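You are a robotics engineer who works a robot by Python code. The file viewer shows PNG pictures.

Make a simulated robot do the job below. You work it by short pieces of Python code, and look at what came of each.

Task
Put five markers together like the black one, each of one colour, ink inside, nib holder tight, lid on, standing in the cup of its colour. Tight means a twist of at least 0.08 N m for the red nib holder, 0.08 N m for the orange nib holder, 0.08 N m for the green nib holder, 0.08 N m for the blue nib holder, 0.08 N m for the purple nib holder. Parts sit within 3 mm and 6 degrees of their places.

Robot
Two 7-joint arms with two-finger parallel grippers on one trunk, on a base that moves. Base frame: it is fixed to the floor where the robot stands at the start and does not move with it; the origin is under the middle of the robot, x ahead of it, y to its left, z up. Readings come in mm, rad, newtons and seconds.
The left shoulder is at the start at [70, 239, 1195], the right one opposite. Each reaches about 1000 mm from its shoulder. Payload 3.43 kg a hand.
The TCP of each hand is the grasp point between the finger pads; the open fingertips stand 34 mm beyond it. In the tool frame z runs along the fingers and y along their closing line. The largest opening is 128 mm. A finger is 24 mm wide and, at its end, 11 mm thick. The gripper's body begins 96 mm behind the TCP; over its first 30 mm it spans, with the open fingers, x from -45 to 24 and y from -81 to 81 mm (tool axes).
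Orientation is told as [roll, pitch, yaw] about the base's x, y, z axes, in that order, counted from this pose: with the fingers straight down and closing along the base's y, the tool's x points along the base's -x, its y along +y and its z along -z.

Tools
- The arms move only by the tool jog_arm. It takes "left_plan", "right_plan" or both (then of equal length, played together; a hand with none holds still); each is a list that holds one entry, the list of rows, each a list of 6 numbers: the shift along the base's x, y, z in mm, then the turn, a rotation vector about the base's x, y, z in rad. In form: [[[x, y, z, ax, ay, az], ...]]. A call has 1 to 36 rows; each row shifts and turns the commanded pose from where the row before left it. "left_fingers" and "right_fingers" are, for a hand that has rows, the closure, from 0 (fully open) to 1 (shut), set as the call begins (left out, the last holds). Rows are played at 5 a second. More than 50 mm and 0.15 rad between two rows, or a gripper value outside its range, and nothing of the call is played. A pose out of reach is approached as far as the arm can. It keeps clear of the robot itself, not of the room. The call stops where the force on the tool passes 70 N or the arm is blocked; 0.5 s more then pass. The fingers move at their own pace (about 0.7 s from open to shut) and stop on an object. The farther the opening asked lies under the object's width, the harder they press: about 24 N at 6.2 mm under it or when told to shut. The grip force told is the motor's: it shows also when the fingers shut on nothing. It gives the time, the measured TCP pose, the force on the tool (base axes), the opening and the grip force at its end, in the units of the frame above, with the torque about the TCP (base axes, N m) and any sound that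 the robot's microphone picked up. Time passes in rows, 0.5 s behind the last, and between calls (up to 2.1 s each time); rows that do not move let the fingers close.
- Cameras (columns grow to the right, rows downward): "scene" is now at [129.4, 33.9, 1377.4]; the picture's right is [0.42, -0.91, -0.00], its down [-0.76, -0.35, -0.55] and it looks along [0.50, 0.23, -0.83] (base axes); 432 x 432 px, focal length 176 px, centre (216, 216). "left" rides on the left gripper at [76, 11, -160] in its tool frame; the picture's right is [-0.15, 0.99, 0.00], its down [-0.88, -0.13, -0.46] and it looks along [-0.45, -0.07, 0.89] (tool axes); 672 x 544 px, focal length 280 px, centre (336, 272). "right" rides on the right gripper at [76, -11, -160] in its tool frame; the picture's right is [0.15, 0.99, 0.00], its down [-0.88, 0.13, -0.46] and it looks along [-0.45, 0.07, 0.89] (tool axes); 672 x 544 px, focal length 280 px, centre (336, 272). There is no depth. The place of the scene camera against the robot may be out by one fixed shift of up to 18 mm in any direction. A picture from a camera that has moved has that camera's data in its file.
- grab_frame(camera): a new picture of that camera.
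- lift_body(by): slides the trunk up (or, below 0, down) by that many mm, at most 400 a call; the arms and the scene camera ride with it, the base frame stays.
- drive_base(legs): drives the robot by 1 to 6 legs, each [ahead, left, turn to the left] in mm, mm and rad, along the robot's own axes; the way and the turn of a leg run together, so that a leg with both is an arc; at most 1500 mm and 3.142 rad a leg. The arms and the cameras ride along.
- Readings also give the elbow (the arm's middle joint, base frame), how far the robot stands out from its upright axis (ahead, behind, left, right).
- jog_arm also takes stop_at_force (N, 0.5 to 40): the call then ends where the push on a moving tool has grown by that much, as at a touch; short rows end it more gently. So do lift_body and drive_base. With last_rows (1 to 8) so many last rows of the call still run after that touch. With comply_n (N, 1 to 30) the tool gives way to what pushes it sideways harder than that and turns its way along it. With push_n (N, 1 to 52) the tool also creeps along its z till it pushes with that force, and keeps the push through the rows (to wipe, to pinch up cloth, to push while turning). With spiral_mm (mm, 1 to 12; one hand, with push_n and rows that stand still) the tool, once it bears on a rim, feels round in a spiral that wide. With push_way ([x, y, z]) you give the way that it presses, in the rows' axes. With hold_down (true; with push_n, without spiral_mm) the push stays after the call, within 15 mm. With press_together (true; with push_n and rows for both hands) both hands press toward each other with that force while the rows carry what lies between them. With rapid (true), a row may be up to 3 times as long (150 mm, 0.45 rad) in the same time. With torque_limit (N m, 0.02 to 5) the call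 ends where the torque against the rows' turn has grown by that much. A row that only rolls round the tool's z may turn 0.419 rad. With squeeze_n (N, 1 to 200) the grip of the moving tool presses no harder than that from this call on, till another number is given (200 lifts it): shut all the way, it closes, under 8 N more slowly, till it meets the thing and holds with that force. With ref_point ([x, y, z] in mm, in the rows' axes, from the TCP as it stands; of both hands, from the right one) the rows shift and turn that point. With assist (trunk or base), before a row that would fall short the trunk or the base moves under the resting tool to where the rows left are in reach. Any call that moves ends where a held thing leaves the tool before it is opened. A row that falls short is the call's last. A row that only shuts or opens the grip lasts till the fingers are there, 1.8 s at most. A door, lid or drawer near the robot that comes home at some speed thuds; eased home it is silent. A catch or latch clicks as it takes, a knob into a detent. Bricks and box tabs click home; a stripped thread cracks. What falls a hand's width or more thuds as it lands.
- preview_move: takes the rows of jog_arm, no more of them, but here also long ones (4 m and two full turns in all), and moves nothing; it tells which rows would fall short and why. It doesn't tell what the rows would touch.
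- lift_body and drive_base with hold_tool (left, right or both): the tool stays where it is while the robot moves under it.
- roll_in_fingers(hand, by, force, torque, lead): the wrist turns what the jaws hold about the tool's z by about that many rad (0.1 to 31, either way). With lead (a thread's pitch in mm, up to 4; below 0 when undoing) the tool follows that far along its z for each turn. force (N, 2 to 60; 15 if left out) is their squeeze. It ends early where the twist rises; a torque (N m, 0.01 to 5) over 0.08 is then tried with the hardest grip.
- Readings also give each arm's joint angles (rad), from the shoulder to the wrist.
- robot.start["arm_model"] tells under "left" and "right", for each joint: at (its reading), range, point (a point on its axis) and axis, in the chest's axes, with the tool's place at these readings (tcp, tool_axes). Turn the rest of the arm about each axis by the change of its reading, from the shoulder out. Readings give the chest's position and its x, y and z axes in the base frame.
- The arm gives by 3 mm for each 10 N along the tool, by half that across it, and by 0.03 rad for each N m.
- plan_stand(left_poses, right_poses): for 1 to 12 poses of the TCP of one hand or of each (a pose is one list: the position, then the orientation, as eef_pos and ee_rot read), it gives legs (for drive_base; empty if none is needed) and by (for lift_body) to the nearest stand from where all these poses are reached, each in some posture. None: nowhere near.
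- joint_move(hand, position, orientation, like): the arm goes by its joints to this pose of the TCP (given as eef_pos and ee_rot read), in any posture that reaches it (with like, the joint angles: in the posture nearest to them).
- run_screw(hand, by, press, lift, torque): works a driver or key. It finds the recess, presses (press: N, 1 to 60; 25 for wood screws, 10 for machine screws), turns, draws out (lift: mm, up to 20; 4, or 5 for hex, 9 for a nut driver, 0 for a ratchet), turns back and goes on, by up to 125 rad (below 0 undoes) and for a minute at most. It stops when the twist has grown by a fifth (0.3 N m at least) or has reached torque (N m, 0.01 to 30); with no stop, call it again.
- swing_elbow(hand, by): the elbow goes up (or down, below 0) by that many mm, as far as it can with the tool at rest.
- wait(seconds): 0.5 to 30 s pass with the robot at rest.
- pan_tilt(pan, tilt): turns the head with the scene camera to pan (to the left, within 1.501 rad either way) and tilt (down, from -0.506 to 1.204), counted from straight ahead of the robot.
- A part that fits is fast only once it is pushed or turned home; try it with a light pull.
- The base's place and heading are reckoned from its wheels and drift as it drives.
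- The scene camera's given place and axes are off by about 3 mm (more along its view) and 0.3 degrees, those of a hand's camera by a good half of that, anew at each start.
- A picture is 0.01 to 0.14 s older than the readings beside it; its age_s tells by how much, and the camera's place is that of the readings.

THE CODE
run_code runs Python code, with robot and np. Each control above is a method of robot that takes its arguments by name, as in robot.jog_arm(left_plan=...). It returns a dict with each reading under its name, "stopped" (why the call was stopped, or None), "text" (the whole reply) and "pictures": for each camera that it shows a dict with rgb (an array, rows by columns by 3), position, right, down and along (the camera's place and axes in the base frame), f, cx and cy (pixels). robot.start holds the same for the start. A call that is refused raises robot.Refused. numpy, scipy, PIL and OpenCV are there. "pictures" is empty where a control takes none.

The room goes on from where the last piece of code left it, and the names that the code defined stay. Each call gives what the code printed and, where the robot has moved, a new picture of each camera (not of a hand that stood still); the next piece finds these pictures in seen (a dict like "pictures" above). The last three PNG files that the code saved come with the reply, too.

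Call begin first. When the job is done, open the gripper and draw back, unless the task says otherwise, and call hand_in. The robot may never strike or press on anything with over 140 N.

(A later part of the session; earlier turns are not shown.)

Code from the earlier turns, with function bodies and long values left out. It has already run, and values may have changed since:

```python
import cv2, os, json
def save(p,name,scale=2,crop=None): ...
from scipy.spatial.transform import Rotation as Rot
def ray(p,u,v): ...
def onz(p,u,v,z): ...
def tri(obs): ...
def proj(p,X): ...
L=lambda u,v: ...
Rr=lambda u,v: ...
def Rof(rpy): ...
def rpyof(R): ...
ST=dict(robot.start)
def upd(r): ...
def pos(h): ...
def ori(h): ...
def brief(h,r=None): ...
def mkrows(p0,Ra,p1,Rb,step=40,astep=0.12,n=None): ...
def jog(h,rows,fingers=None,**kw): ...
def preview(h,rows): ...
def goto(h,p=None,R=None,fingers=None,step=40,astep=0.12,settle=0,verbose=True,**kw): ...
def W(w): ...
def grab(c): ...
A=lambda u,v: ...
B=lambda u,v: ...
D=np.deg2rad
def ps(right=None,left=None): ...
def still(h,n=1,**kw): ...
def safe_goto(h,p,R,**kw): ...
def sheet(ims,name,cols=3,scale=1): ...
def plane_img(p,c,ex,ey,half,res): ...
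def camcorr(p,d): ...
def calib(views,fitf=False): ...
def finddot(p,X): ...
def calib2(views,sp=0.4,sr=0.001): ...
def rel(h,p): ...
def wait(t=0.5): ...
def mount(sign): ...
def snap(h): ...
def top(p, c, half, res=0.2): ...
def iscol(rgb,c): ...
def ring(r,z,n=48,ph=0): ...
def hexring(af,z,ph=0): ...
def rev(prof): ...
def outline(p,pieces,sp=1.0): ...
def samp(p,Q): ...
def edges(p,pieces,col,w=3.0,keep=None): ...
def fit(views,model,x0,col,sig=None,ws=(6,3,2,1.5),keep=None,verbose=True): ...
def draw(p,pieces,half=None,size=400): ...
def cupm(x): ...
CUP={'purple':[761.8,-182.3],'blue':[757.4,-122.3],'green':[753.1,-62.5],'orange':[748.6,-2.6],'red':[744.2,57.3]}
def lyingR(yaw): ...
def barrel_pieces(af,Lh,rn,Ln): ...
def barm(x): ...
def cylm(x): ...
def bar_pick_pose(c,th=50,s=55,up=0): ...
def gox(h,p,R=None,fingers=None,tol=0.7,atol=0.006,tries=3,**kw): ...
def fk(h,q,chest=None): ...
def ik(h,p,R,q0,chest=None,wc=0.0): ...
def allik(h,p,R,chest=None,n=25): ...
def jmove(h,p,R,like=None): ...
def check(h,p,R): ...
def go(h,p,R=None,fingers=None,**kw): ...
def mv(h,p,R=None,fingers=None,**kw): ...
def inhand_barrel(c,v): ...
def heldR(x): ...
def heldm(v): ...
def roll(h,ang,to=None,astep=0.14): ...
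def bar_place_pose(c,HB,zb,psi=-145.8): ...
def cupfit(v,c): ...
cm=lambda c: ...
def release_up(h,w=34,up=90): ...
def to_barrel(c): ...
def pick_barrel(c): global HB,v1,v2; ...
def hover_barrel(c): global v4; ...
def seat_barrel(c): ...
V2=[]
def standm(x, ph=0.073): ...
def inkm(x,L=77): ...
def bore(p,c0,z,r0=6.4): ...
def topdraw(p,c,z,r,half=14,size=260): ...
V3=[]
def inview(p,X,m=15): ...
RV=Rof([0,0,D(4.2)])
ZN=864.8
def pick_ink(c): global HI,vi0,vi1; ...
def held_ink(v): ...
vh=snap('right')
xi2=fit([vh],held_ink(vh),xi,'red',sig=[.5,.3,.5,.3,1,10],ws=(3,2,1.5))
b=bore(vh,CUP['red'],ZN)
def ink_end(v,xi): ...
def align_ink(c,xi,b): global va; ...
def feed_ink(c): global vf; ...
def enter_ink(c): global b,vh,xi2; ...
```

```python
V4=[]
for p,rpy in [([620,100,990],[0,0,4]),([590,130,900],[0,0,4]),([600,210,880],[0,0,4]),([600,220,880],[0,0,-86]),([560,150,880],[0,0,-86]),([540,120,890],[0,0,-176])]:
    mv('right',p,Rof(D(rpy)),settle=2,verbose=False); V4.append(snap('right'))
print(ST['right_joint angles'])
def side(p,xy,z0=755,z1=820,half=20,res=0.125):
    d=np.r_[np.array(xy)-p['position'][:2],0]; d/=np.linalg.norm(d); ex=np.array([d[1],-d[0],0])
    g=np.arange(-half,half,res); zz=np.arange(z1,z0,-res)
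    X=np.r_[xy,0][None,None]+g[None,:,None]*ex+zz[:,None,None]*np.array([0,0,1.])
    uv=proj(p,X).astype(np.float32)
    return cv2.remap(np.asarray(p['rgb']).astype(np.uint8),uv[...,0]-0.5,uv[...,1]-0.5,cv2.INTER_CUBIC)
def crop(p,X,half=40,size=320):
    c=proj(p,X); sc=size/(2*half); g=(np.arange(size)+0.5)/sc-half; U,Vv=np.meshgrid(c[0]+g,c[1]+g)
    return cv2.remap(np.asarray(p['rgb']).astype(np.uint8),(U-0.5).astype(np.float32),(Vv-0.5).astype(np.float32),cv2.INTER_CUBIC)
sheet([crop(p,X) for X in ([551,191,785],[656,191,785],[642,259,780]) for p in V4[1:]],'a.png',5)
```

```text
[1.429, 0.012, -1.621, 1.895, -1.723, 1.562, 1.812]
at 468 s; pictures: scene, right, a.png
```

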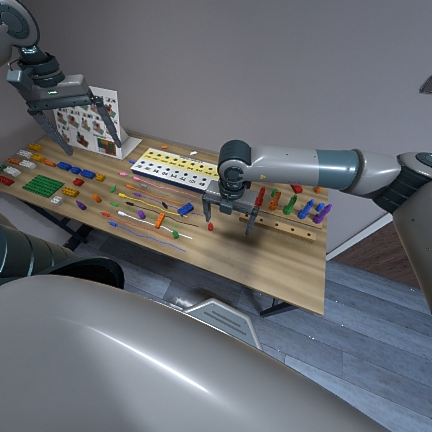

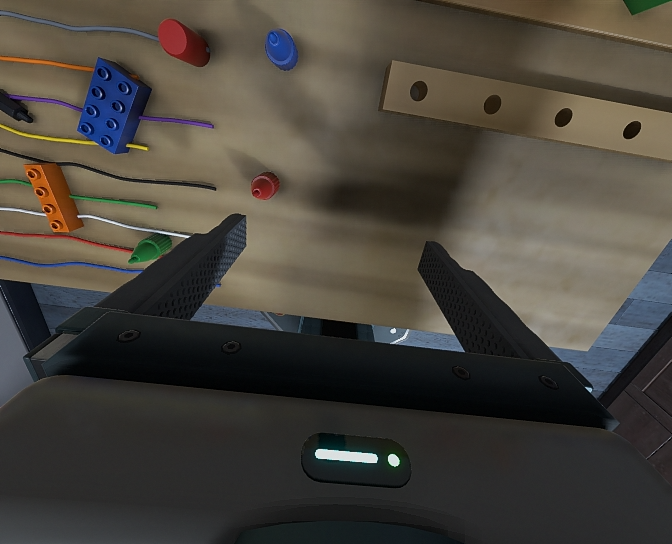

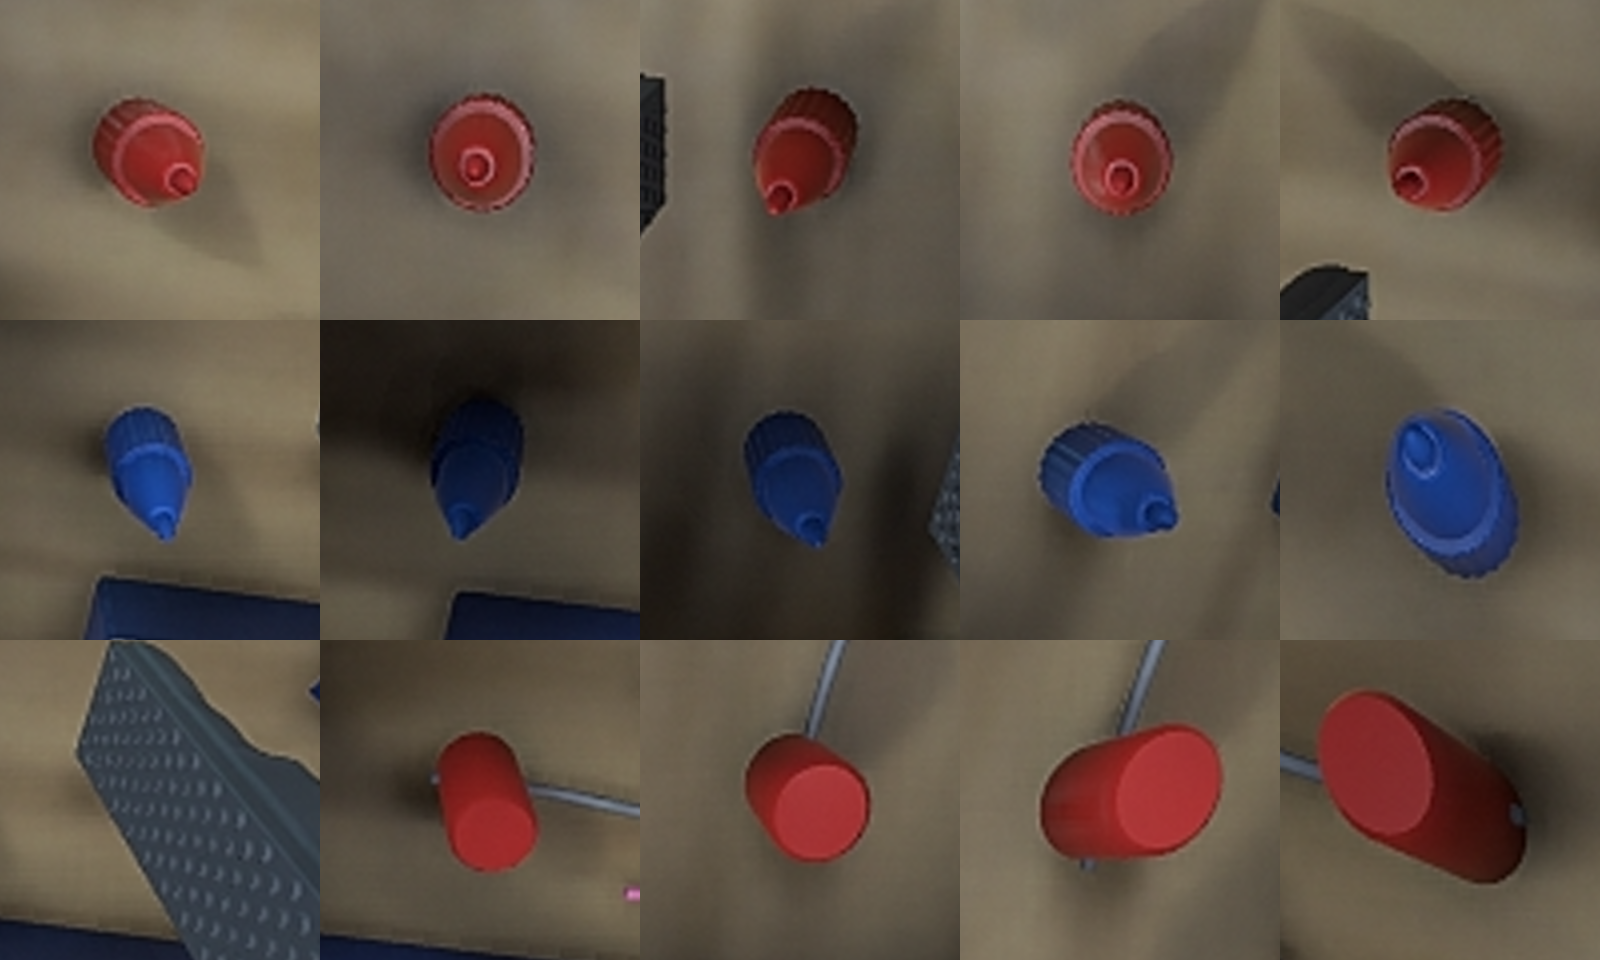

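```python
ZTAB=761.3
def nibprof(s): r1,h1,r2,h2,r3,h3,r4,h4=s; return [(r1,0),(r1,h1),(r2,h1),(r2,h2),(r3,h3),(r4,h3),(r4*0.45,h4)]
def nibm(x): return [P+[x[0],x[1],ZTAB] for P in rev(nibprof(x[2:]))]
LOW=[]
s0=[10,20,8,31,3.2,44,2.2,52]
vs=V4+V2[:3]+[vf]
xb=fit(vs,nibm,[656,190.5]+s0,'blue',sig=[3,3,1,4,1,4,1,4,.5,3])
xn=fit(vs,nibm,[551,191]+list(xb[2:]),'red',sig=[3,3,1,4,1,4,1,4,.5,3])
def lidm(x): return [np.vstack([ring(x[2],0),ring(x[2],x[3])])+[x[0],x[1],ZTAB]]
xl=fit(vs,lidm,[642,259,10,36],'red',sig=[3,3,1,3])
xg=fit(V2,lidm,[827,9,10,36],'green',sig=[3,3,1,3])
xbl=fit(V2+V3,lidm,[830,-186,10,36],'blue',sig=[3,3,1,3])
sheet([draw(p,nibm(xb),size=400) for p in [V4[0],V4[1],V2[0],vf]]+[draw(p,nibm(xn),size=400) for p in [V4[0],V4[1],V2[1],V4[5]]]+[draw(p,lidm(xl),size=400) for p in [V4[0],V4[2],V2[0],vf]],'a.png',4)
```

```text
blue [656.181 189.122  10.746  23.847   8.012  32.552   3.361  46.834   3.421  52.494] n [81, 102, 91, 106, 107, 101, 137, 105, 0, 23] med 0.32
red [551.012 190.41   10.631  23.666   7.707  34.667   2.783  48.145   3.361  52.774] n [83, 106, 66, 107, 64, 72, 49, 133, 0, 0] med 0.37
red [642.488 259.948  10.8    36.275] n [71, 0, 96, 98, 117, 98, 49, 104, 0, 0] med 0.4
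green [827.01    7.42   10.64   35.964] n [50, 69, 78, 110, 106, 72] med 0.4
blue [ 828.309 -185.427   10.324   38.87 ] n [73, 48, 71, 66, 84, 104, 81, 82, 80] med 0.34
at 468 s; pictures: a.png
```

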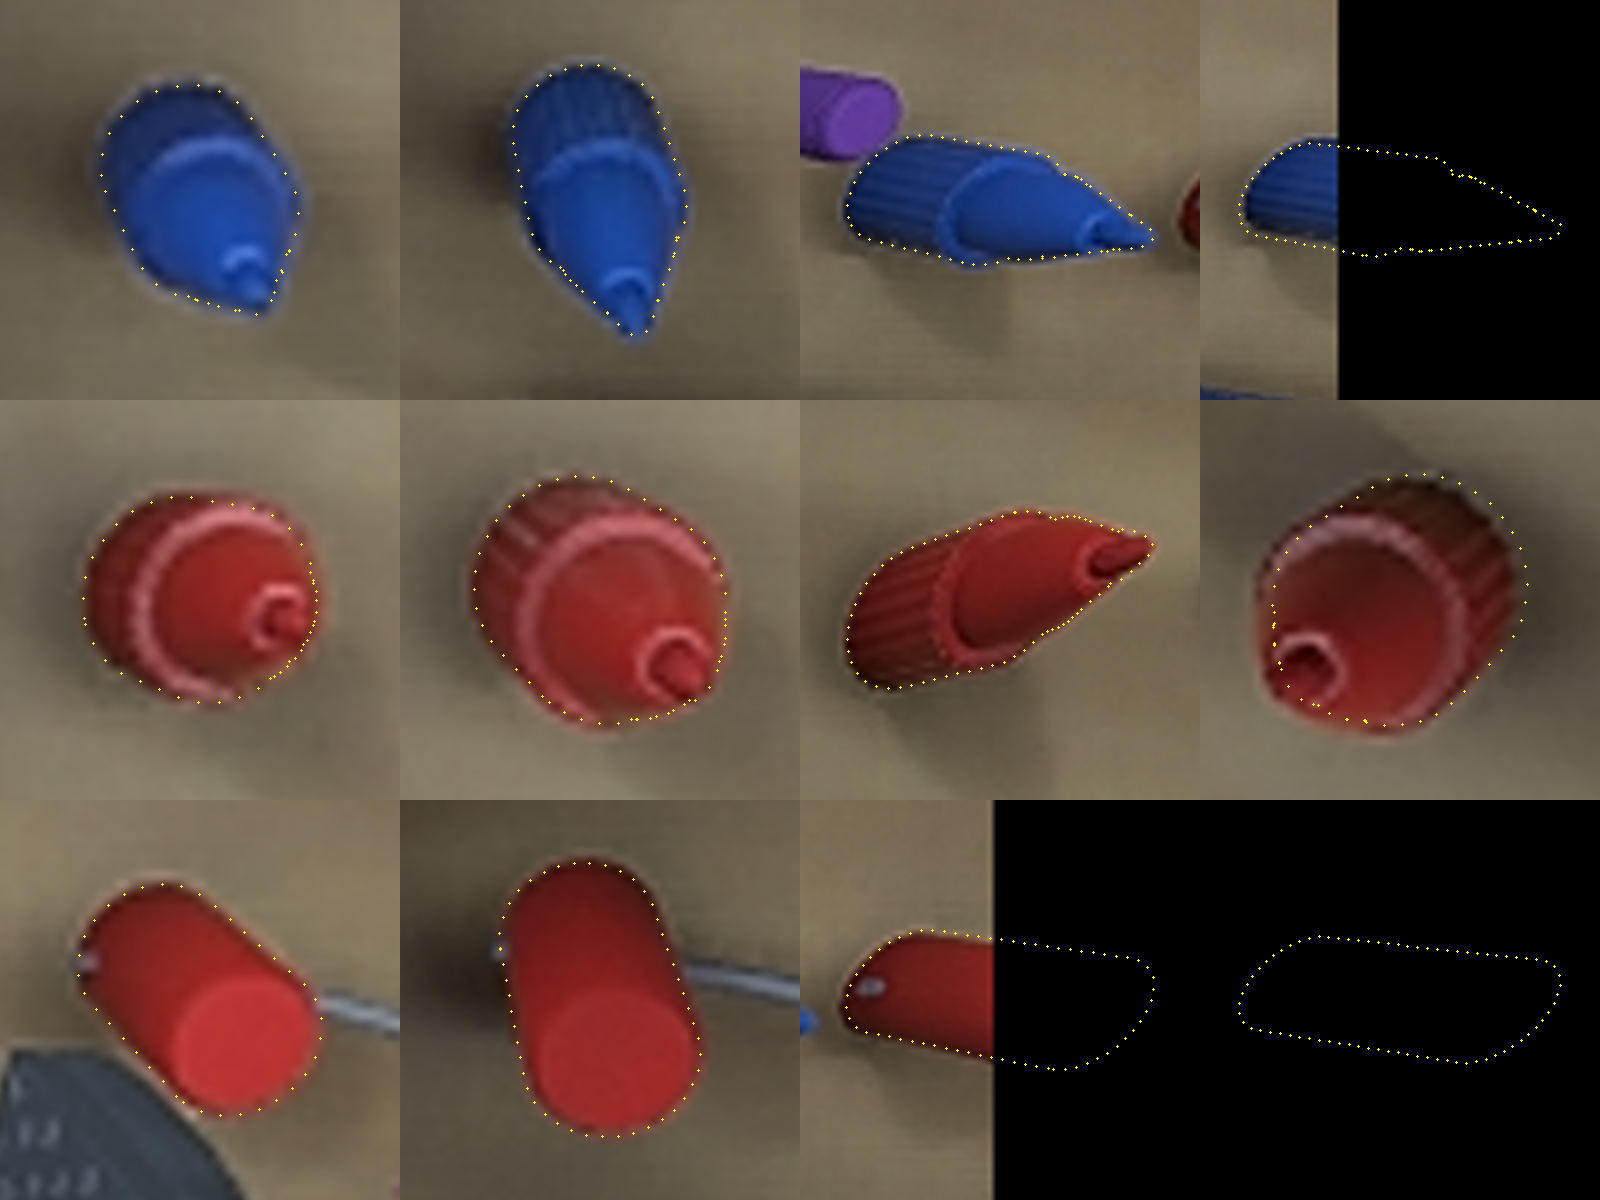

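```python
NS=[10.75,24.2,8.4,33.5,3.4,46,2.5,53]
def nibfit(vs,c,xy,ws=(5,3,2,1.5)): return fit(vs,lambda x:nibm(np.r_[x,NS]),xy,c,sig=[4,4],ws=ws)
def held_nib(v): # bottom centre in tool, lean x, lean y
    def m(x):
        Rl=Rot.from_rotvec([x[4],x[3],0]).as_matrix()@np.diag([1,-1,-1.])
        return [(P@Rl.T+x[:3])@v['R'].T+v['tcp_cam'] for P in rev(nibprof(NS))]
    return m
def pick_up(h,c,xy,fitf,ztip,R=None,zsafe=875,w0=40,wc=28,sq=20,zlook=None):
    "returns views before and after, and the fitted xy"
    R=RV if R is None else R
    zl=ZTAB+34+62 if zlook is None else zlook
    mv(h,[*xy,max(zsafe,zl+15)],R,W(w0),verbose=False)
    v=go(h,[*xy,zl],R,tol=1.2,atol=0.008,tries=2)
    x=fitf([v],c,xy); print('moved',x-xy); assert np.linalg.norm(x-xy)<8
    zt=ZTAB+34+ztip
    e=np.r_[x,zl-14]-v['tcp_cam']; a=Rot.from_matrix(R@v['R'].T).as_rotvec()
    jog(h,[np.r_[e/2,a/2]]*2+[[0]*6]); v=snap(h)
    e=np.r_[x,zt+8]-v['tcp_cam']; print('off',e[:2]); e[:2]*=0.6
    r=jog(h,[np.r_[e/5,0,0,0]]*5,stop_at_force=4); assert not r['stopped']
    v=snap(h); x2=fitf([v],c,x,ws=(2,1.5)); e=np.r_[x2,zt]-v['tcp_cam']; print('off',e); e[:2]*=0.7
    r=jog(h,[np.r_[e/2,0,0,0]]*2,stop_at_force=4); assert not r['stopped']
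    still(h,2,fingers=W(wc)); still(h,5,fingers=1.0,squeeze_n=sq); brief(h)
    va=snap(h)
    jog(h,[[0,0,4,0,0,0],[0,0,10,0,0,0],[0,0,20,0,0,0],[0,0,30,0,0,0],[0]*6]); vb=snap(h); brief(h)
    return va,vb,x2
def pick_nib(c,xy,h='right',**kw):
    global HN,vn0,vn1
    vn0,vn1,x=pick_up(h,c,np.array(xy),nibfit,3.5,**kw)
    b=vn0['R'].T@(np.r_[x,ZTAB]-vn0['tcp']); a=vn0['R'].T@[0,0,1]; print('in hand',b,a)
    HN=fit([vn1],held_nib(vn1),[b[0],0,b[2],-a[0],0],c,sig=[1,.5,.4,.01,.005],ws=(3,2,1.5))
    sheet([draw(vn0,held_nib(vn0)(HN),size=500),draw(vn1,held_nib(vn1)(HN),size=500)],'a.png',2)
mv('right',[550,150,900],Rof(D([0,0,-86])),W(40),verbose=False)
pick_nib('red',xn[:2])
```

```text
at [552.044 190.986 857.717] err [-1.031 -0.577 -0.417] aerr [-0.857  1.587  4.361] w 40.0 F [-0.2, 0.8, -0.4] stop None
red [551.012 190.41 ] n [0] med None
moved [0. 0.]
off [ 0.356 -0.549]
red [551.012 190.41 ] n [0] med None
off [ 0.524 -0.716 -7.284]
right t 483.0 p [550.9 188.7 799.9] rpy [0.002 0.005 0.077] F [0.6, 0.4, -0.2] T [0.01, -0.01, -0.03] w 0.1 gf 14.4 stop None
right t 484.4 p [552.6 188.5 864. ] rpy [0.002 0.005 0.077] F [0.8, -0.6, -1.0] T [0.01, 0.04, 0.0] w 0.1 gf 14.7 stop None
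in hand [-0.732  1.557 38.462] [ 0.005  0.001 -1.   ]
red [-0.732  0.    38.462 -0.005  0.   ] n [0] med None
at 484 s; pictures: scene, right, a.png
```

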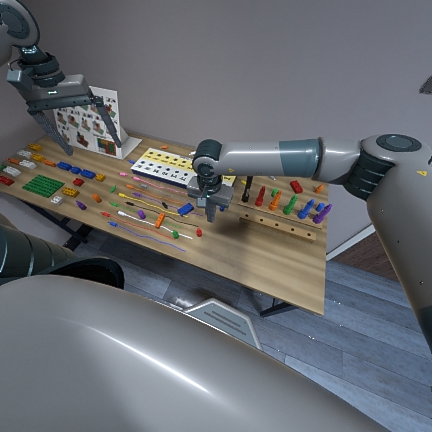

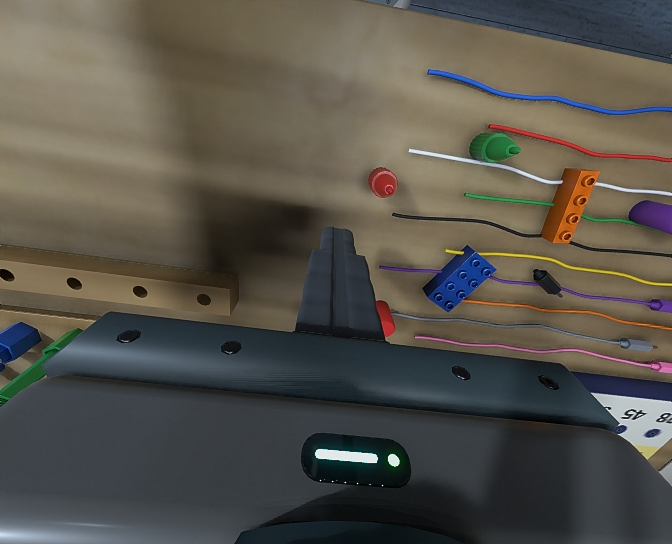

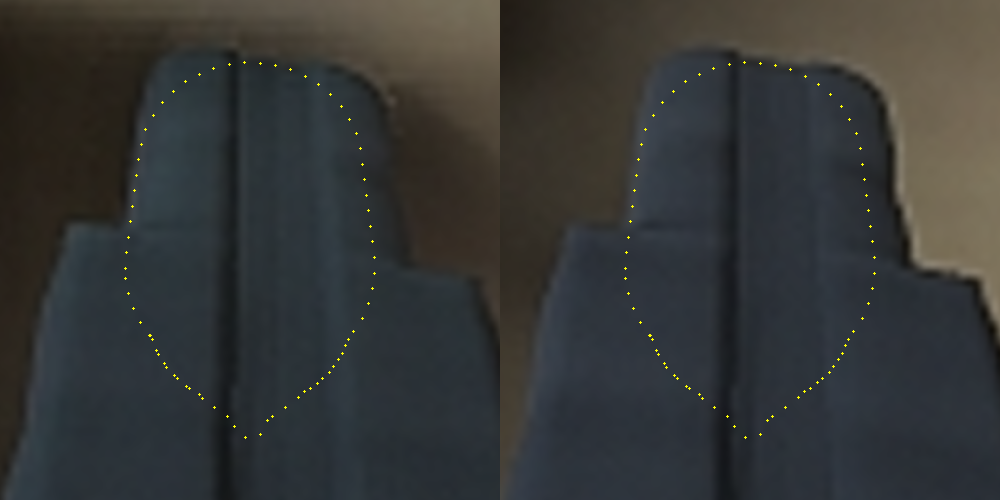

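```python
v=snap('right'); print(v['tcp'],ST['robot x, y, heading'])
print('red nib',onz(v,389,190,814),'green nib',onz(v,520,150,814),'rack corner',onz(v,238,275,761),'hole',onz(v,204,300,790),'white end',onz(v,410,151,764),'black end',onz(v,393,215,764))
print('in V4[5]', onz(V4[5],256,192,814), onz(V4[5],215,187,764),onz(V4[5],419,91,790))
save(v,'a.png',2.5,(0,0,672,400)); save(vn0,'b.png',2.5,(0,0,672,400))
```

```text
[552.563 188.625 864.289] [116.1, -0.8, -0.005]
red nib [509.117 219.147 814.   ] green nib [463.271 299.159 814.   ] rack corner [635.918 102.114 761.   ] hole [654.112  79.051 790.   ] white end [481.028 238.002 764.   ] black end [537.336 241.197 764.   ]
in V4[5] [552.482 191.028 814.   ] [535.565 242.701 764.   ] [651.468  79.737 790.   ]
at 484 s; pictures: a.png, b.png
```

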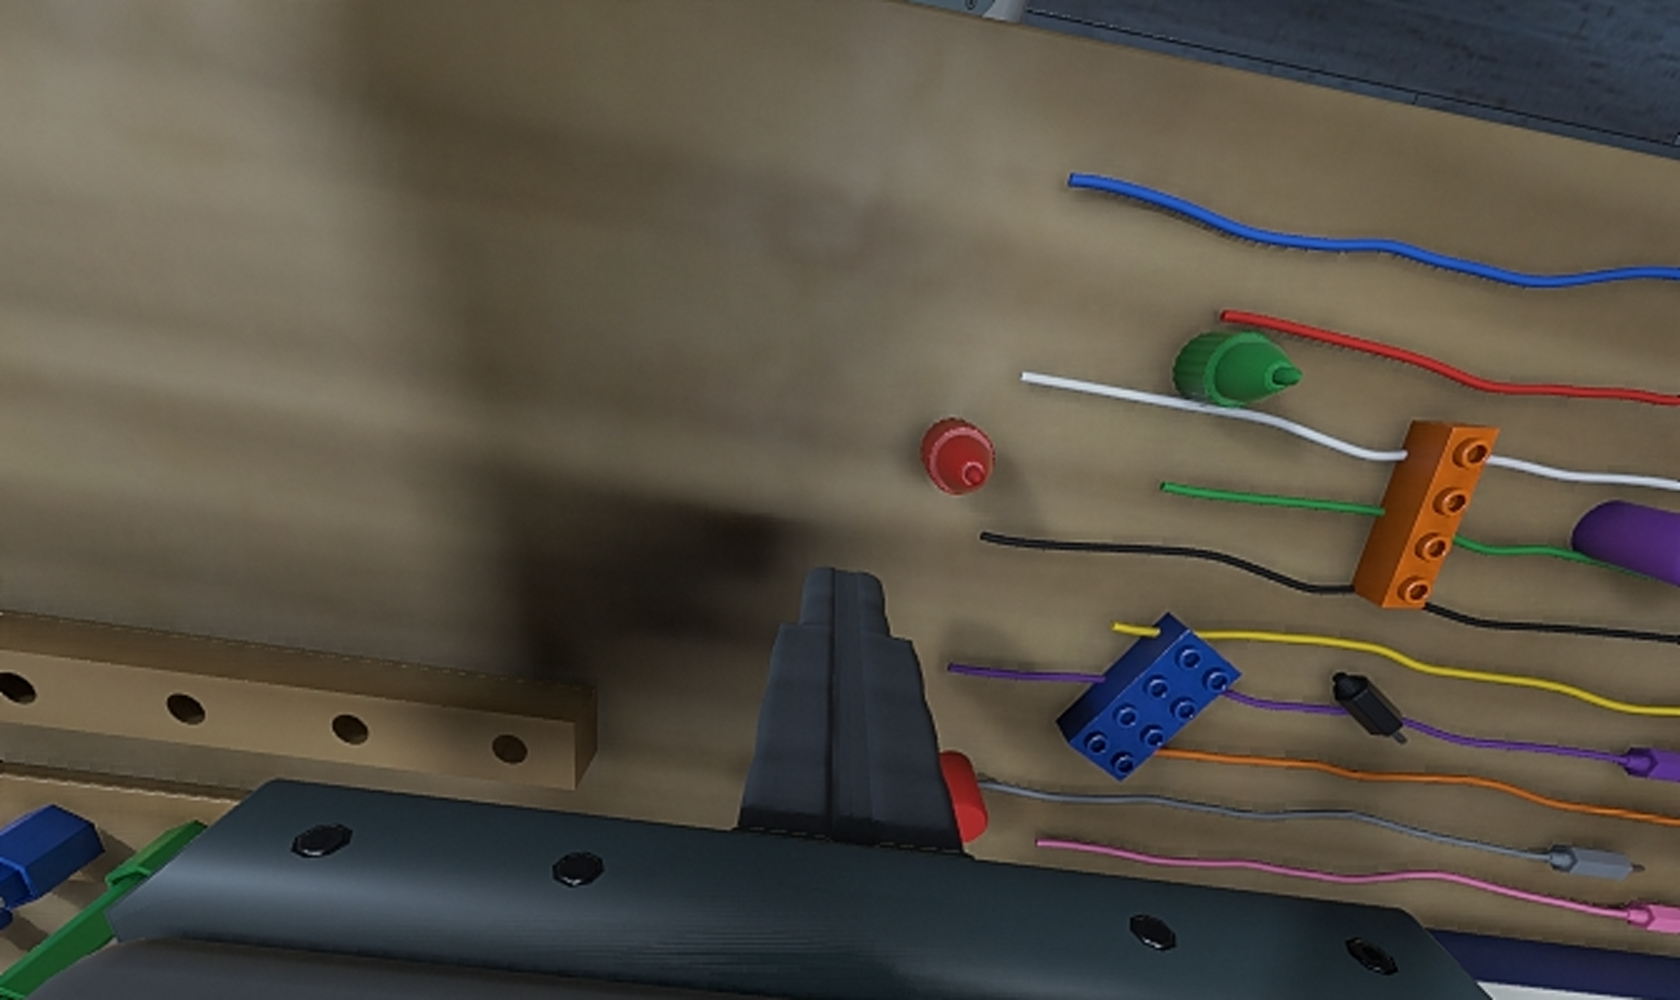

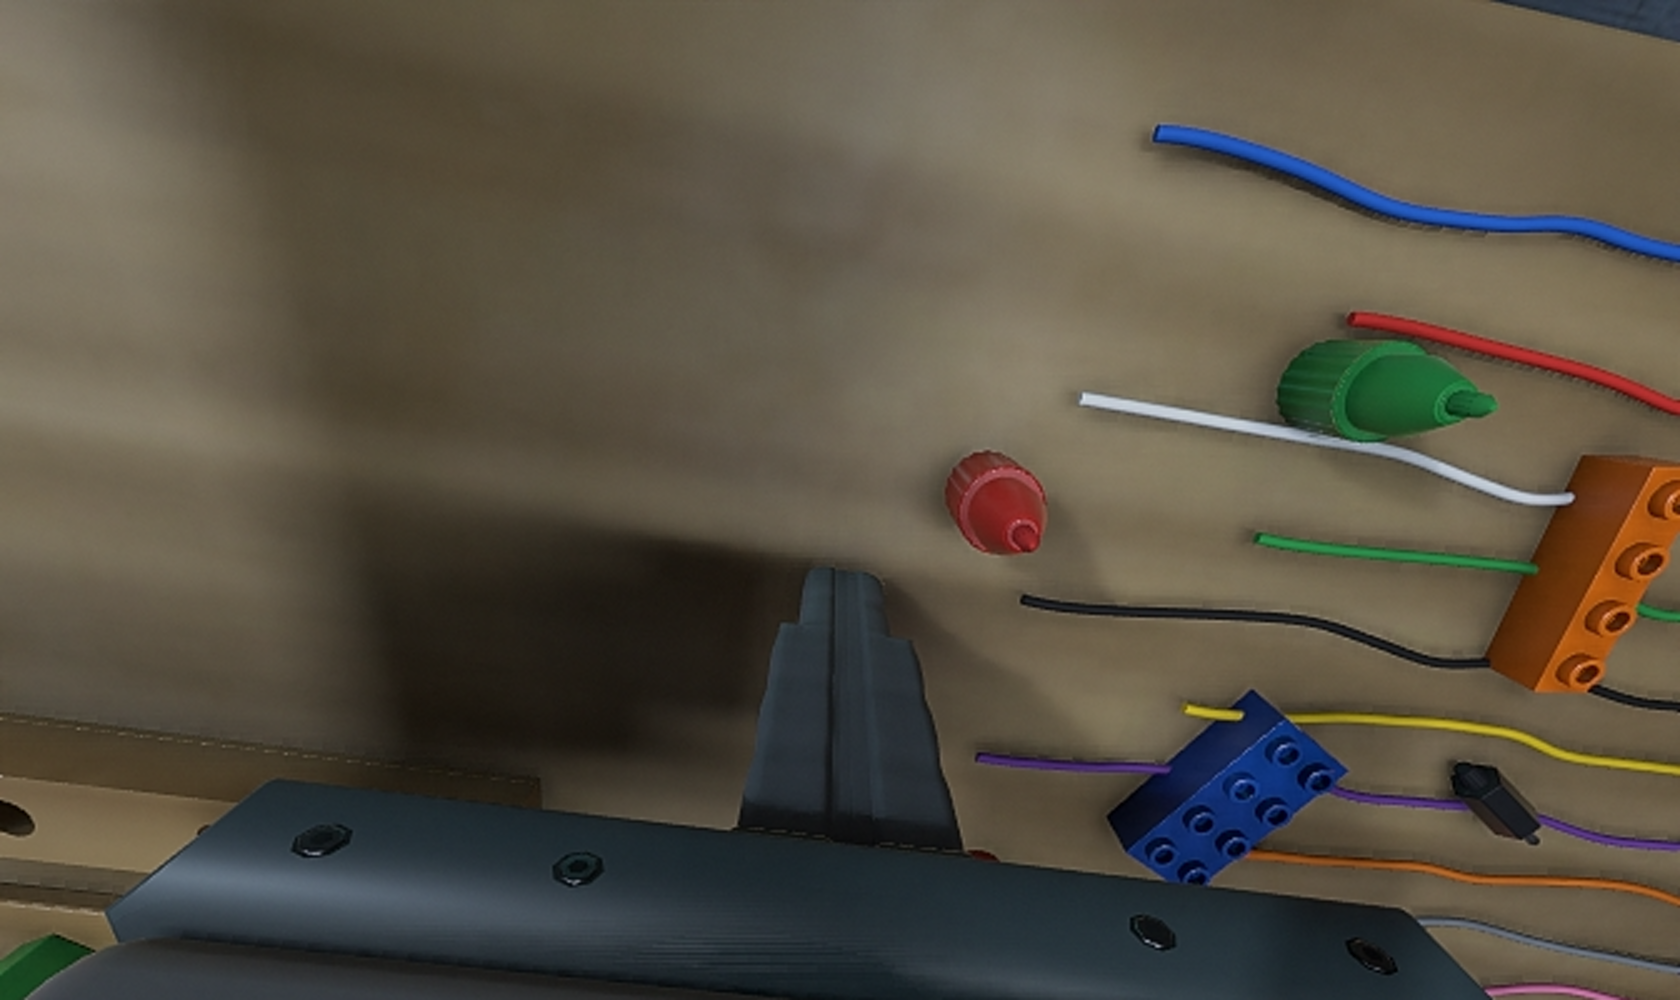

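```python
def nedges(v,pcs,c): return len(edges(v,pcs,c,1.5))
_nibfit=lambda vs,c,xy,ws=(5,3,2,1.5): fit(vs,lambda x:nibm(np.r_[x,NS]),xy,c,sig=[4,4],ws=ws)
def nibfit(vs,c,xy,ws=(5,3,2,1.5)):
    x=_nibfit(vs,c,xy,ws); n=nedges(vs[0],nibm(np.r_[x,NS]),c)
    if n<25:
        save(vs[0],'a.png',2,(0,0,672,400)); raise RuntimeError('part not seen (%d edges)'%n)
    return x
x=nibfit([v],'red',[509,219])
still('right',3,fingers=W(40))
pick_nib('red',x)
```

```text
red [509.679 220.283] n [106] med 0.3
  at [509.327 219.747 858.298] err [ 0.352  0.536 -0.998] aerr [-1.743 -0.452 -1.986] w 39.9 F [0.2, 0.1, 0.4] stop None
red [508.567 221.482] n [83] med 0.24
moved [-1.112  1.199]
off [-0.085 -1.073]
red [509.132 221.612] n [72] med 0.37
off [ 1.181 -0.944 -9.112]
right t 493.5 p [508.9 220.6 798.3] rpy [-0.002  0.005  0.074] F [0.1, 0.5, 0.5] T [0.01, -0.03, -0.01] w 21.1 gf 18.3 stop None
right t 494.9 p [508.6 221.9 861.6] rpy [-0.003  0.003  0.076] F [0.2, -0.3, -0.5] T [0.0, -0.03, 0.02] w 21.1 gf 18.8 stop None
in hand [ 0.014  0.248 36.532] [ 0.003 -0.002 -1.   ]
red [ 0.335  0.064 36.538 -0.004  0.001] n [29] med 0.25
at 495 s; pictures: scene, right, a.png
```

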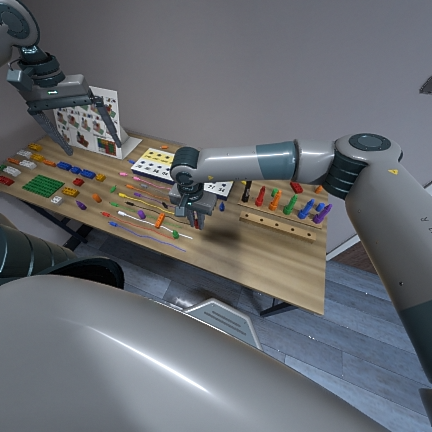

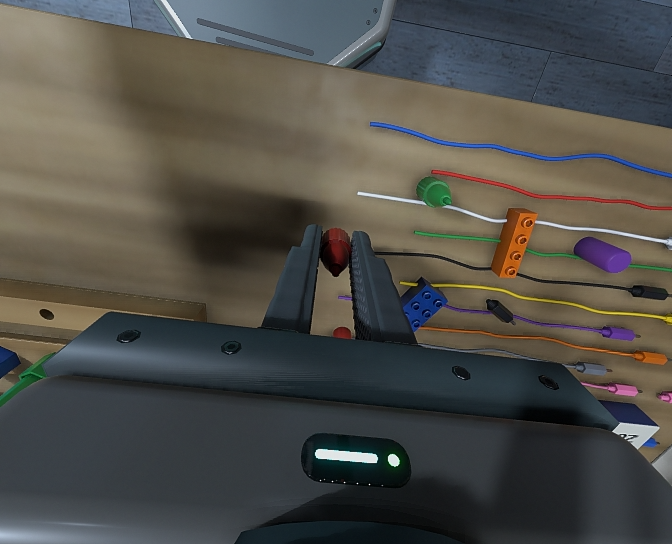

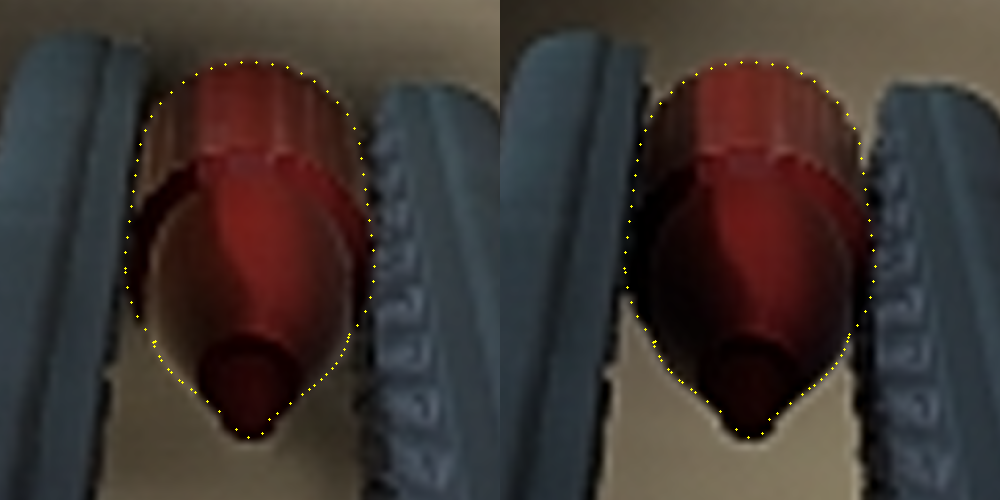

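```python
ZI=877.6
def inkedm(x): # xy of the neck; lean follows from the cup
    return [P+[x[0],x[1],0] for P in [np.vstack([hexring(19.6,820,0.073),hexring(19.6,854.8,0.073)]),np.vstack([ring(7.9,854.8),ring(7.9,ZN)])]+rev([(5.85,ZN),(5.85,ZI-1.2),(4.7,ZI)])]
def look_ink(c,h='right',R=None,dx=18,z=945):
    global vh
    R=RV if R is None else R
    d=-R[:2,0]*dx
    mv(h,[*(np.array(CUP[c])+d),980],R,verbose=False)
    v=go(h,[*(np.array(CUP[c])+d),z],R,tol=3,atol=0.006,tries=2); vh=v
    x=fit([v],inkedm,np.array(CUP[c])+[0,1],c,sig=[3,3],keep=lambda P:P[2]>845,ws=(3,2,1.5)); print('target',x-CUP[c])
    sheet([draw(v,inkedm(x),half=35,size=500)],'b.png',1)
    assert nedges(v,inkedm(x),c)>20
    return x
jog('right',[[0,0,40,0,0,0]]*3)
xt=look_ink('red')
```

```text
at [763.146  57.052 945.001] err [-1.144 -0.434 -0.001] aerr [ 1.661  1.737 -2.719] w 21.1 F [-0.3, -0.6, 0.1] stop None
red [744.678  57.454] n [69] med 0.19
target [0.628 2.154]
at 499 s; pictures: scene, right, b.png
```

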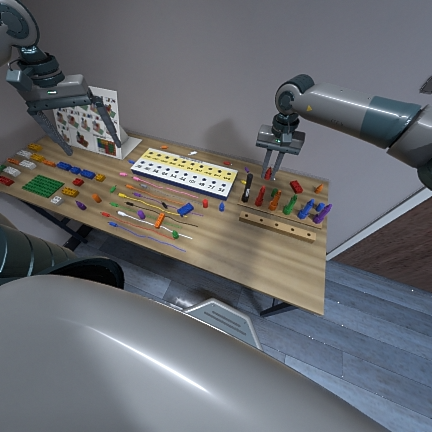

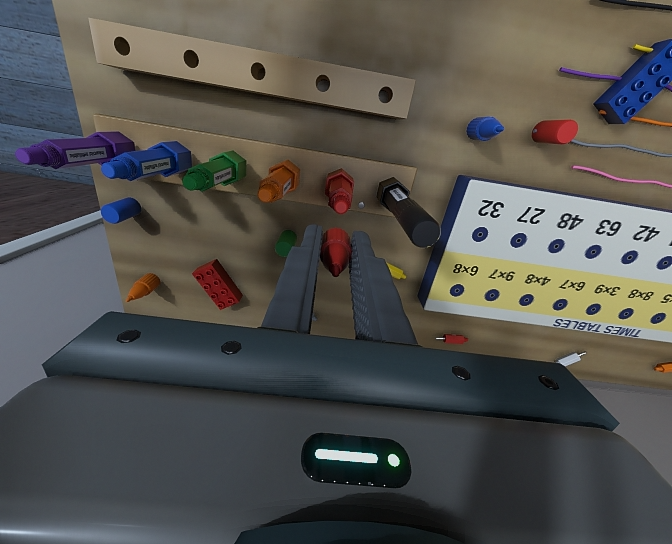

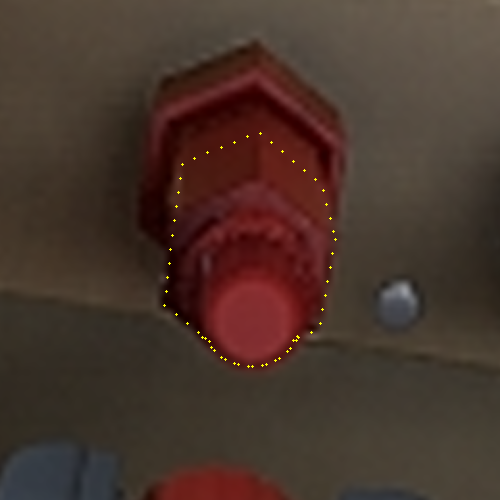

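```python
def hend(v,H): return v['tcp_cam']+v['R']@H[:3]
def align(h,H,xt,zs,R=None,v=None,tol=0.8):
    R=RV if R is None else R
    v=snap(h) if v is None else v
    for i,z in enumerate(zs):
        g=1 if i==0 else 0.6
        a=Rot.from_matrix(R@v['R'].T).as_rotvec()*0.6; a=a if np.linalg.norm(a)>0.003 else a*0
        e=np.r_[xt,z]-hend(v,H); e[:2]*=g
        r=jog(h,[np.r_[e/2,a/2]]*2+[[0]*6],**({} if i==0 else {'stop_at_force':3})); v=snap(h); off=hend(v,H)-np.r_[xt,0]
        print('end',off,'tilt',v['R'][:2,2]*1000,r['stopped'] or '')
        if r['stopped']: break
    return v
v=align('right',HN,xt,[ZI+14,ZI+8,ZI+3],v=vh)
v=align('right',HN,xt,[ZI-4,ZN+3][:1],v=v) if np.linalg.norm(hend(v,HN)[:2]-xt)>1.2 else v
r=jog('right',[[0,0,-1,0,0,0]]*28,stop_at_force=3); brief('right'); v=snap('right'); print(hend(v,HN)-np.r_[xt,0]); print(r['text'][-600:])
save(v,'a.png',6,(290,180,390,290))
```

```text
end [ -2.381  -1.275 891.057] tilt [ 5.671 -1.987] 
end [ -0.539  -0.681 886.878] tilt [ 4.994 -3.586] 
end [ -0.905   1.334 878.76 ] tilt [-0.877  3.79 ] 
end [ -0.054  -0.36  871.552] tilt [-2.639  4.843] 
right t 505.1 p [745.6  55.9 903.4] rpy [0.003 0.004 0.076] F [-0.5, 0.1, 1.3] T [0.02, 0.02, -0.02] w 21.1 gf 18.5 stop stopped in row 11 (right hand): the force on the tool changed by as much as was asked; the commanded pose now lies on the row's line, as far along as the tool got
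[ -0.297   0.704 867.376]
[1.517, 0.122, -1.635, 1.401, -1.611, 1.485, -1.936]
right_elbow: [615.9, -261.9, 1167.7]
right joints allow a turn about the tool's z of: [4.887, -1.047]
trunk travel left (down, up): [-676.0, 264.0]
robot x, y, heading: [116.1, -0.8, -0.005]
stands out: [677.0, 299.0, 740.0, 325.0]
chest position: [121.8, 3.1, 1194.9]
chest axes: [[1.0, -0.0012, -0.0034], [0.0012, 1.0, -0.0023], [0.0034, 0.0023, 1.0]]
head pan, tilt: [0.436, 0.983]
stopped in row 11 (right hand): the force on the tool changed by as much as was asked; the commanded pose now lies on the row's line, as far along as the tool got
at 505 s; pictures: scene, right, a.png
```

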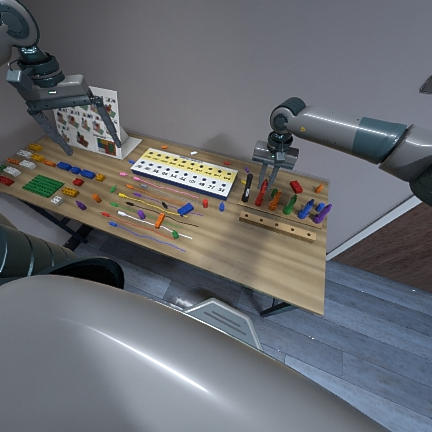

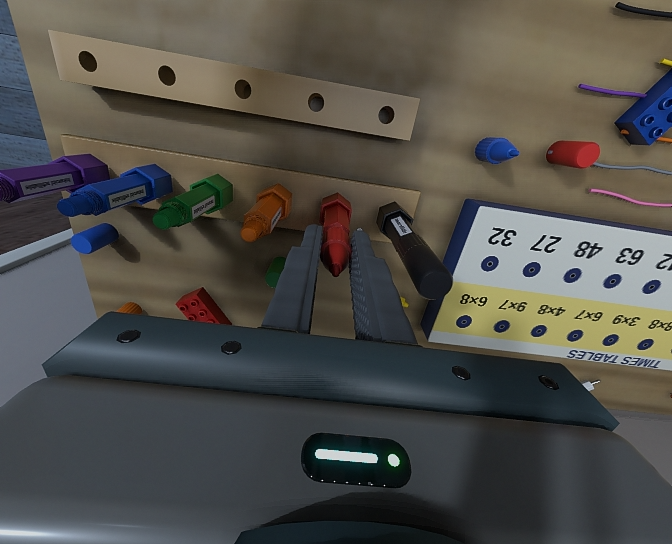

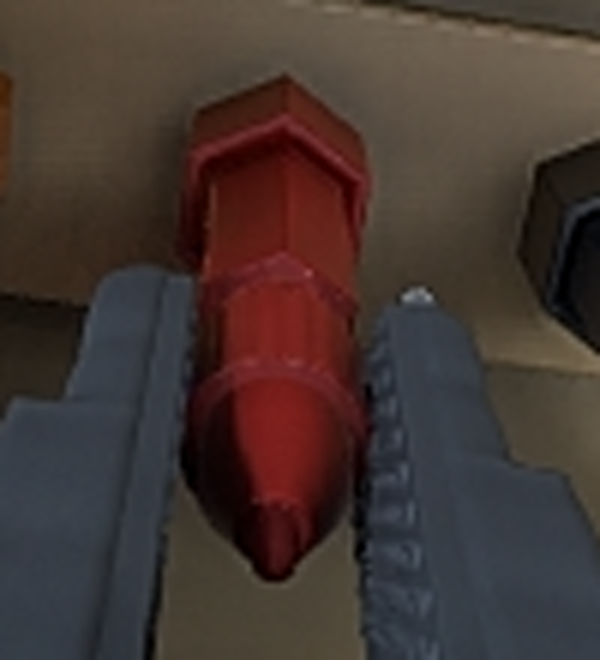

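```python
def st(h,H,xt,tag=''):
    v=snap(h); print(tag,'end',hend(v,H)-np.r_[xt,0],'yaw',round(ST[h+'_ee_rot'][2],2),'tilt',(v['R'][:2,2]*1000).round(),'F',ST[h+'_wrist_force'],'T',ST[h+'_wrist_torque'],'w',ST[h+'_grip_width'],ST['stopped'] or ''); return v
def extra(r): 
    for l in r['text'].split('\n'):
        if not l.startswith(('t:','left_','right_','trunk','robot x','stands','chest','head')): print('   |',l)
r=still('right',6,push_n=5); v=st('right',HN,xt,'push'); extra(r)
for i in range(2):
    r=jog('right',[[0,0,0,0,0,-0.1]]*10,push_n=5,torque_limit=0.1); v=st('right',HN,xt,'turn'); extra(r)
    if r['stopped']: break
```

```text
push end [ -0.694  -0.415 866.223] yaw 0.08 tilt [-3.  3.] F [-1.1, 0.6, 4.1] T [0.02, 0.06, 0.0] w 21.1 
   | right joints allow a turn about the tool's z of: [4.887, -1.047]
turn end [ -0.03   -1.313 863.476] yaw -0.92 tilt [-3.  0.] F [0.1, 0.2, -0.2] T [-0.05, 0.07, 0.03] w 21.1 
   | right joints allow a turn about the tool's z of: [4.014, -1.92]
turn end [ -0.835  -1.063 862.788] yaw -1.92 tilt [-4. -2.] F [-1.3, -0.4, 3.5] T [-0.02, 0.07, 0.03] w 21.1 
   | right joints allow a turn about the tool's z of: [2.967, -2.967]
at 511 s; pictures: scene, right
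```

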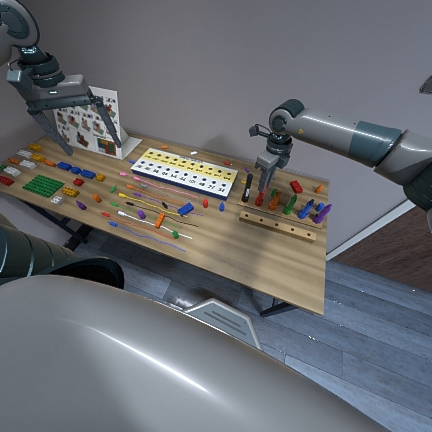

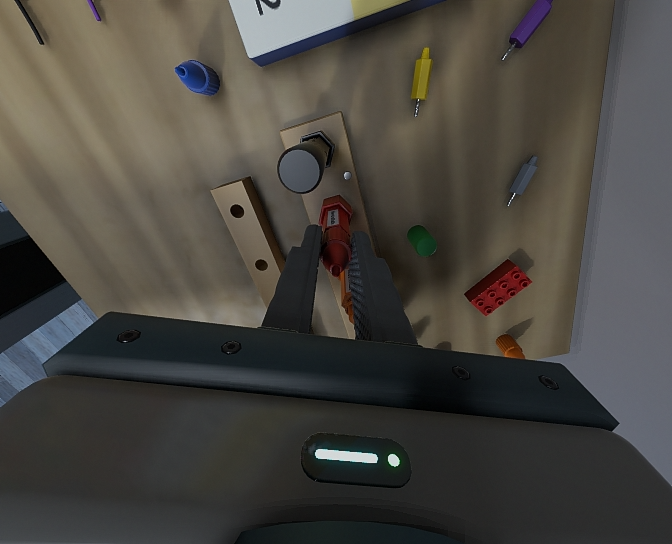

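```python
for i in range(3):
    r=jog('right',[[0,0,0,0,0,-0.1]]*9,push_n=5,torque_limit=0.1); v=st('right',HN,xt,'turn'); extra(r)
    if r['stopped']: break
save(v,'a.png',6,(290,180,390,290))
```

```text
turn end [ -1.38   -1.284 861.361] yaw -2.82 tilt [ 2. -6.] F [-1.1, -1.5, 5.5] T [-0.13, 0.04, 0.02] w 21.1 
   | right joints allow a turn about the tool's z of: [2.094, -3.84]
turn end [ -1.196  -0.884 862.233] yaw 2.56 tilt [-1. -7.] F [-1.2, -2.0, 3.5] T [-0.16, 0.16, 0.01] w 21.1 
   | right joints allow a turn about the tool's z of: [1.222, -4.712]
turn end [ -1.192  -2.51  860.879] yaw 1.66 tilt [-3. -6.] F [-1.3, -1.6, 4.7] T [-0.16, 0.14, 0.06] w 21.1 
   | right joints allow a turn about the tool's z of: [0.175, -5.76]
at 518 s; pictures: scene, right, a.png
```

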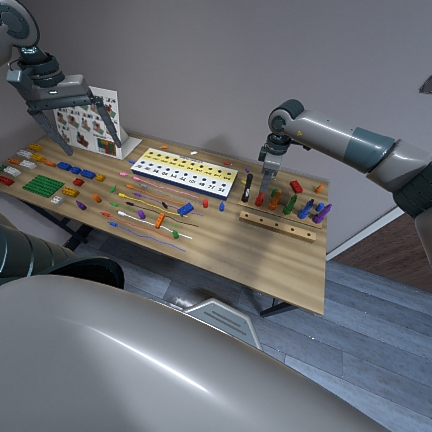

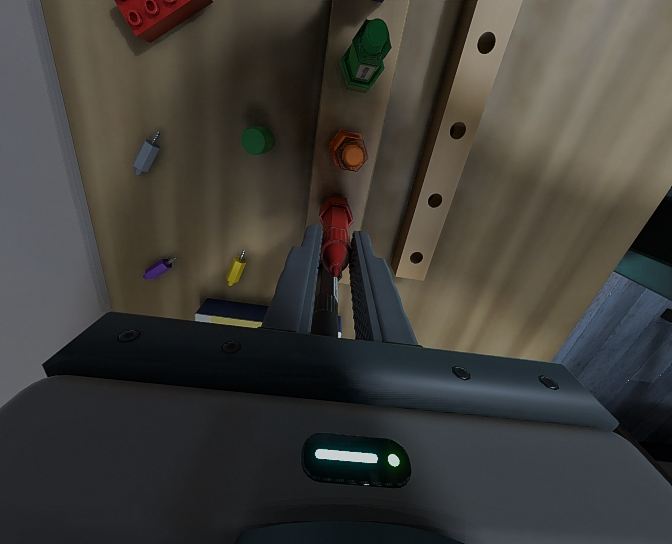

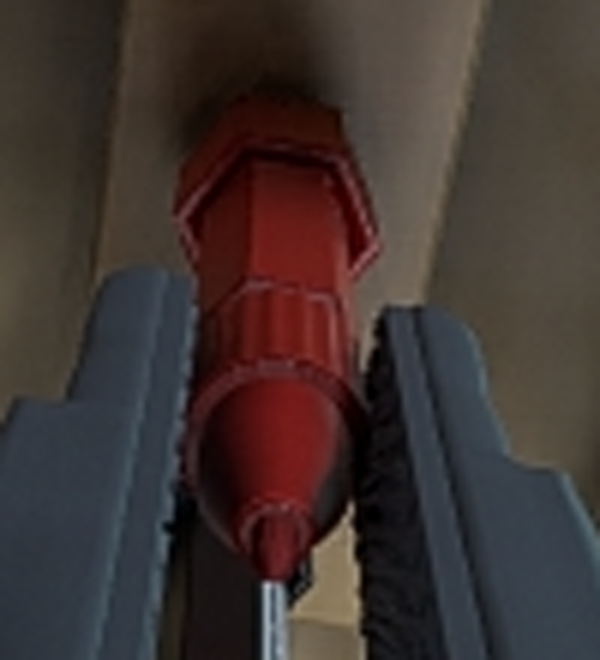

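```python
jog('right',[[0.6,1.2,0.5,0,0,0],[0]*6]); v=st('right',HN,xt,'recentre')
r=upd(robot.roll_in_fingers(hand='right',by=6.0,force=15,torque=0.12,lead=2.5)); extra(r); v=st('right',HN,xt,'roll')
save(v,'a.png',6,(290,180,390,290))
```

```text
recentre end [  0.622   0.102 861.671] yaw 1.66 tilt [-4. -8.] F [-1.1, -3.8, 5.3] T [-0.19, 0.15, 0.02] w 21.1 
   | fingers rolled: 6.004
   | strokes: 3
roll end [ -0.764  -0.855 858.485] yaw 1.94 tilt [-10.  -4.] F [0.7, 0.3, 0.1] T [0.01, -0.01, -0.03] w 33.9
at 543 s; pictures: scene, right, a.png
```

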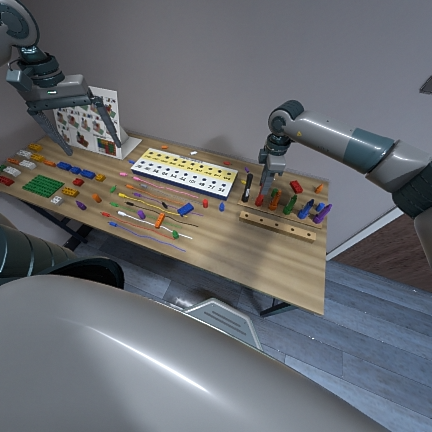

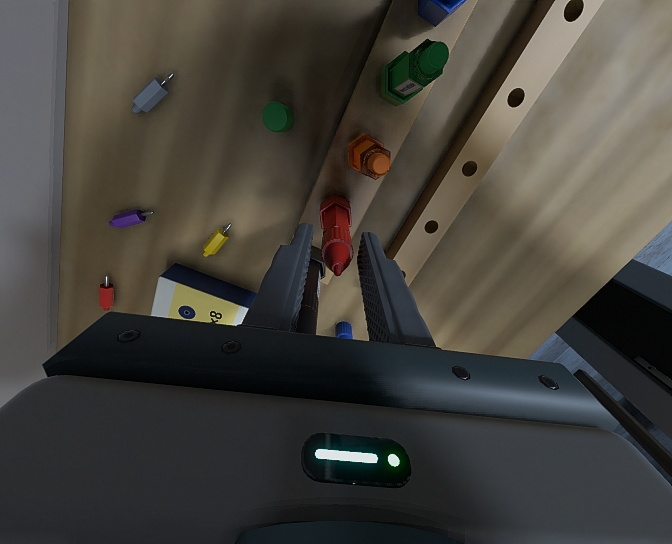

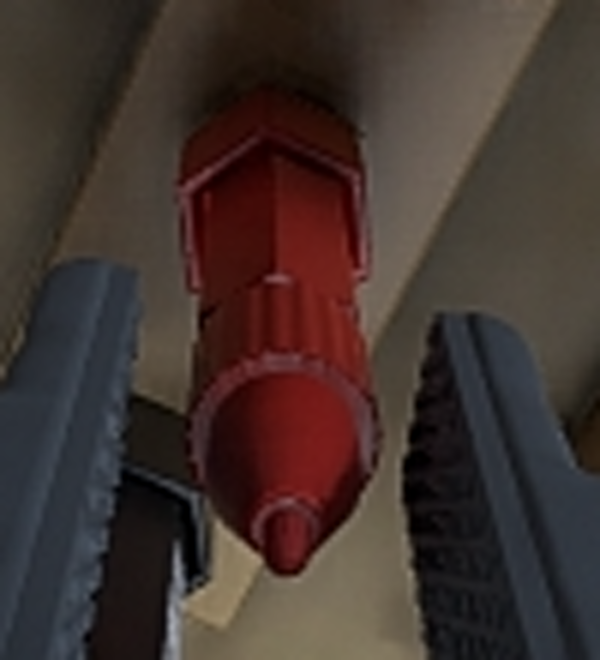

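```python
jog('right',[[0,0,0.8,0,0,0],[0]*6])
r=upd(robot.roll_in_fingers(hand='right',by=8.0,force=15,torque=0.13,lead=2.5)); extra(r); v=st('right',HN,xt,'roll')
save(v,'a.png',6,(290,180,390,290))
```

```text
| fingers rolled: 7.994
   | strokes: 4
roll end [ -0.582  -0.266 856.128] yaw -2.92 tilt [ -8. -10.] F [0.2, -1.0, -0.5] T [-0.01, -0.01, 0.0] w 33.0
at 576 s; pictures: scene, right, a.png
```

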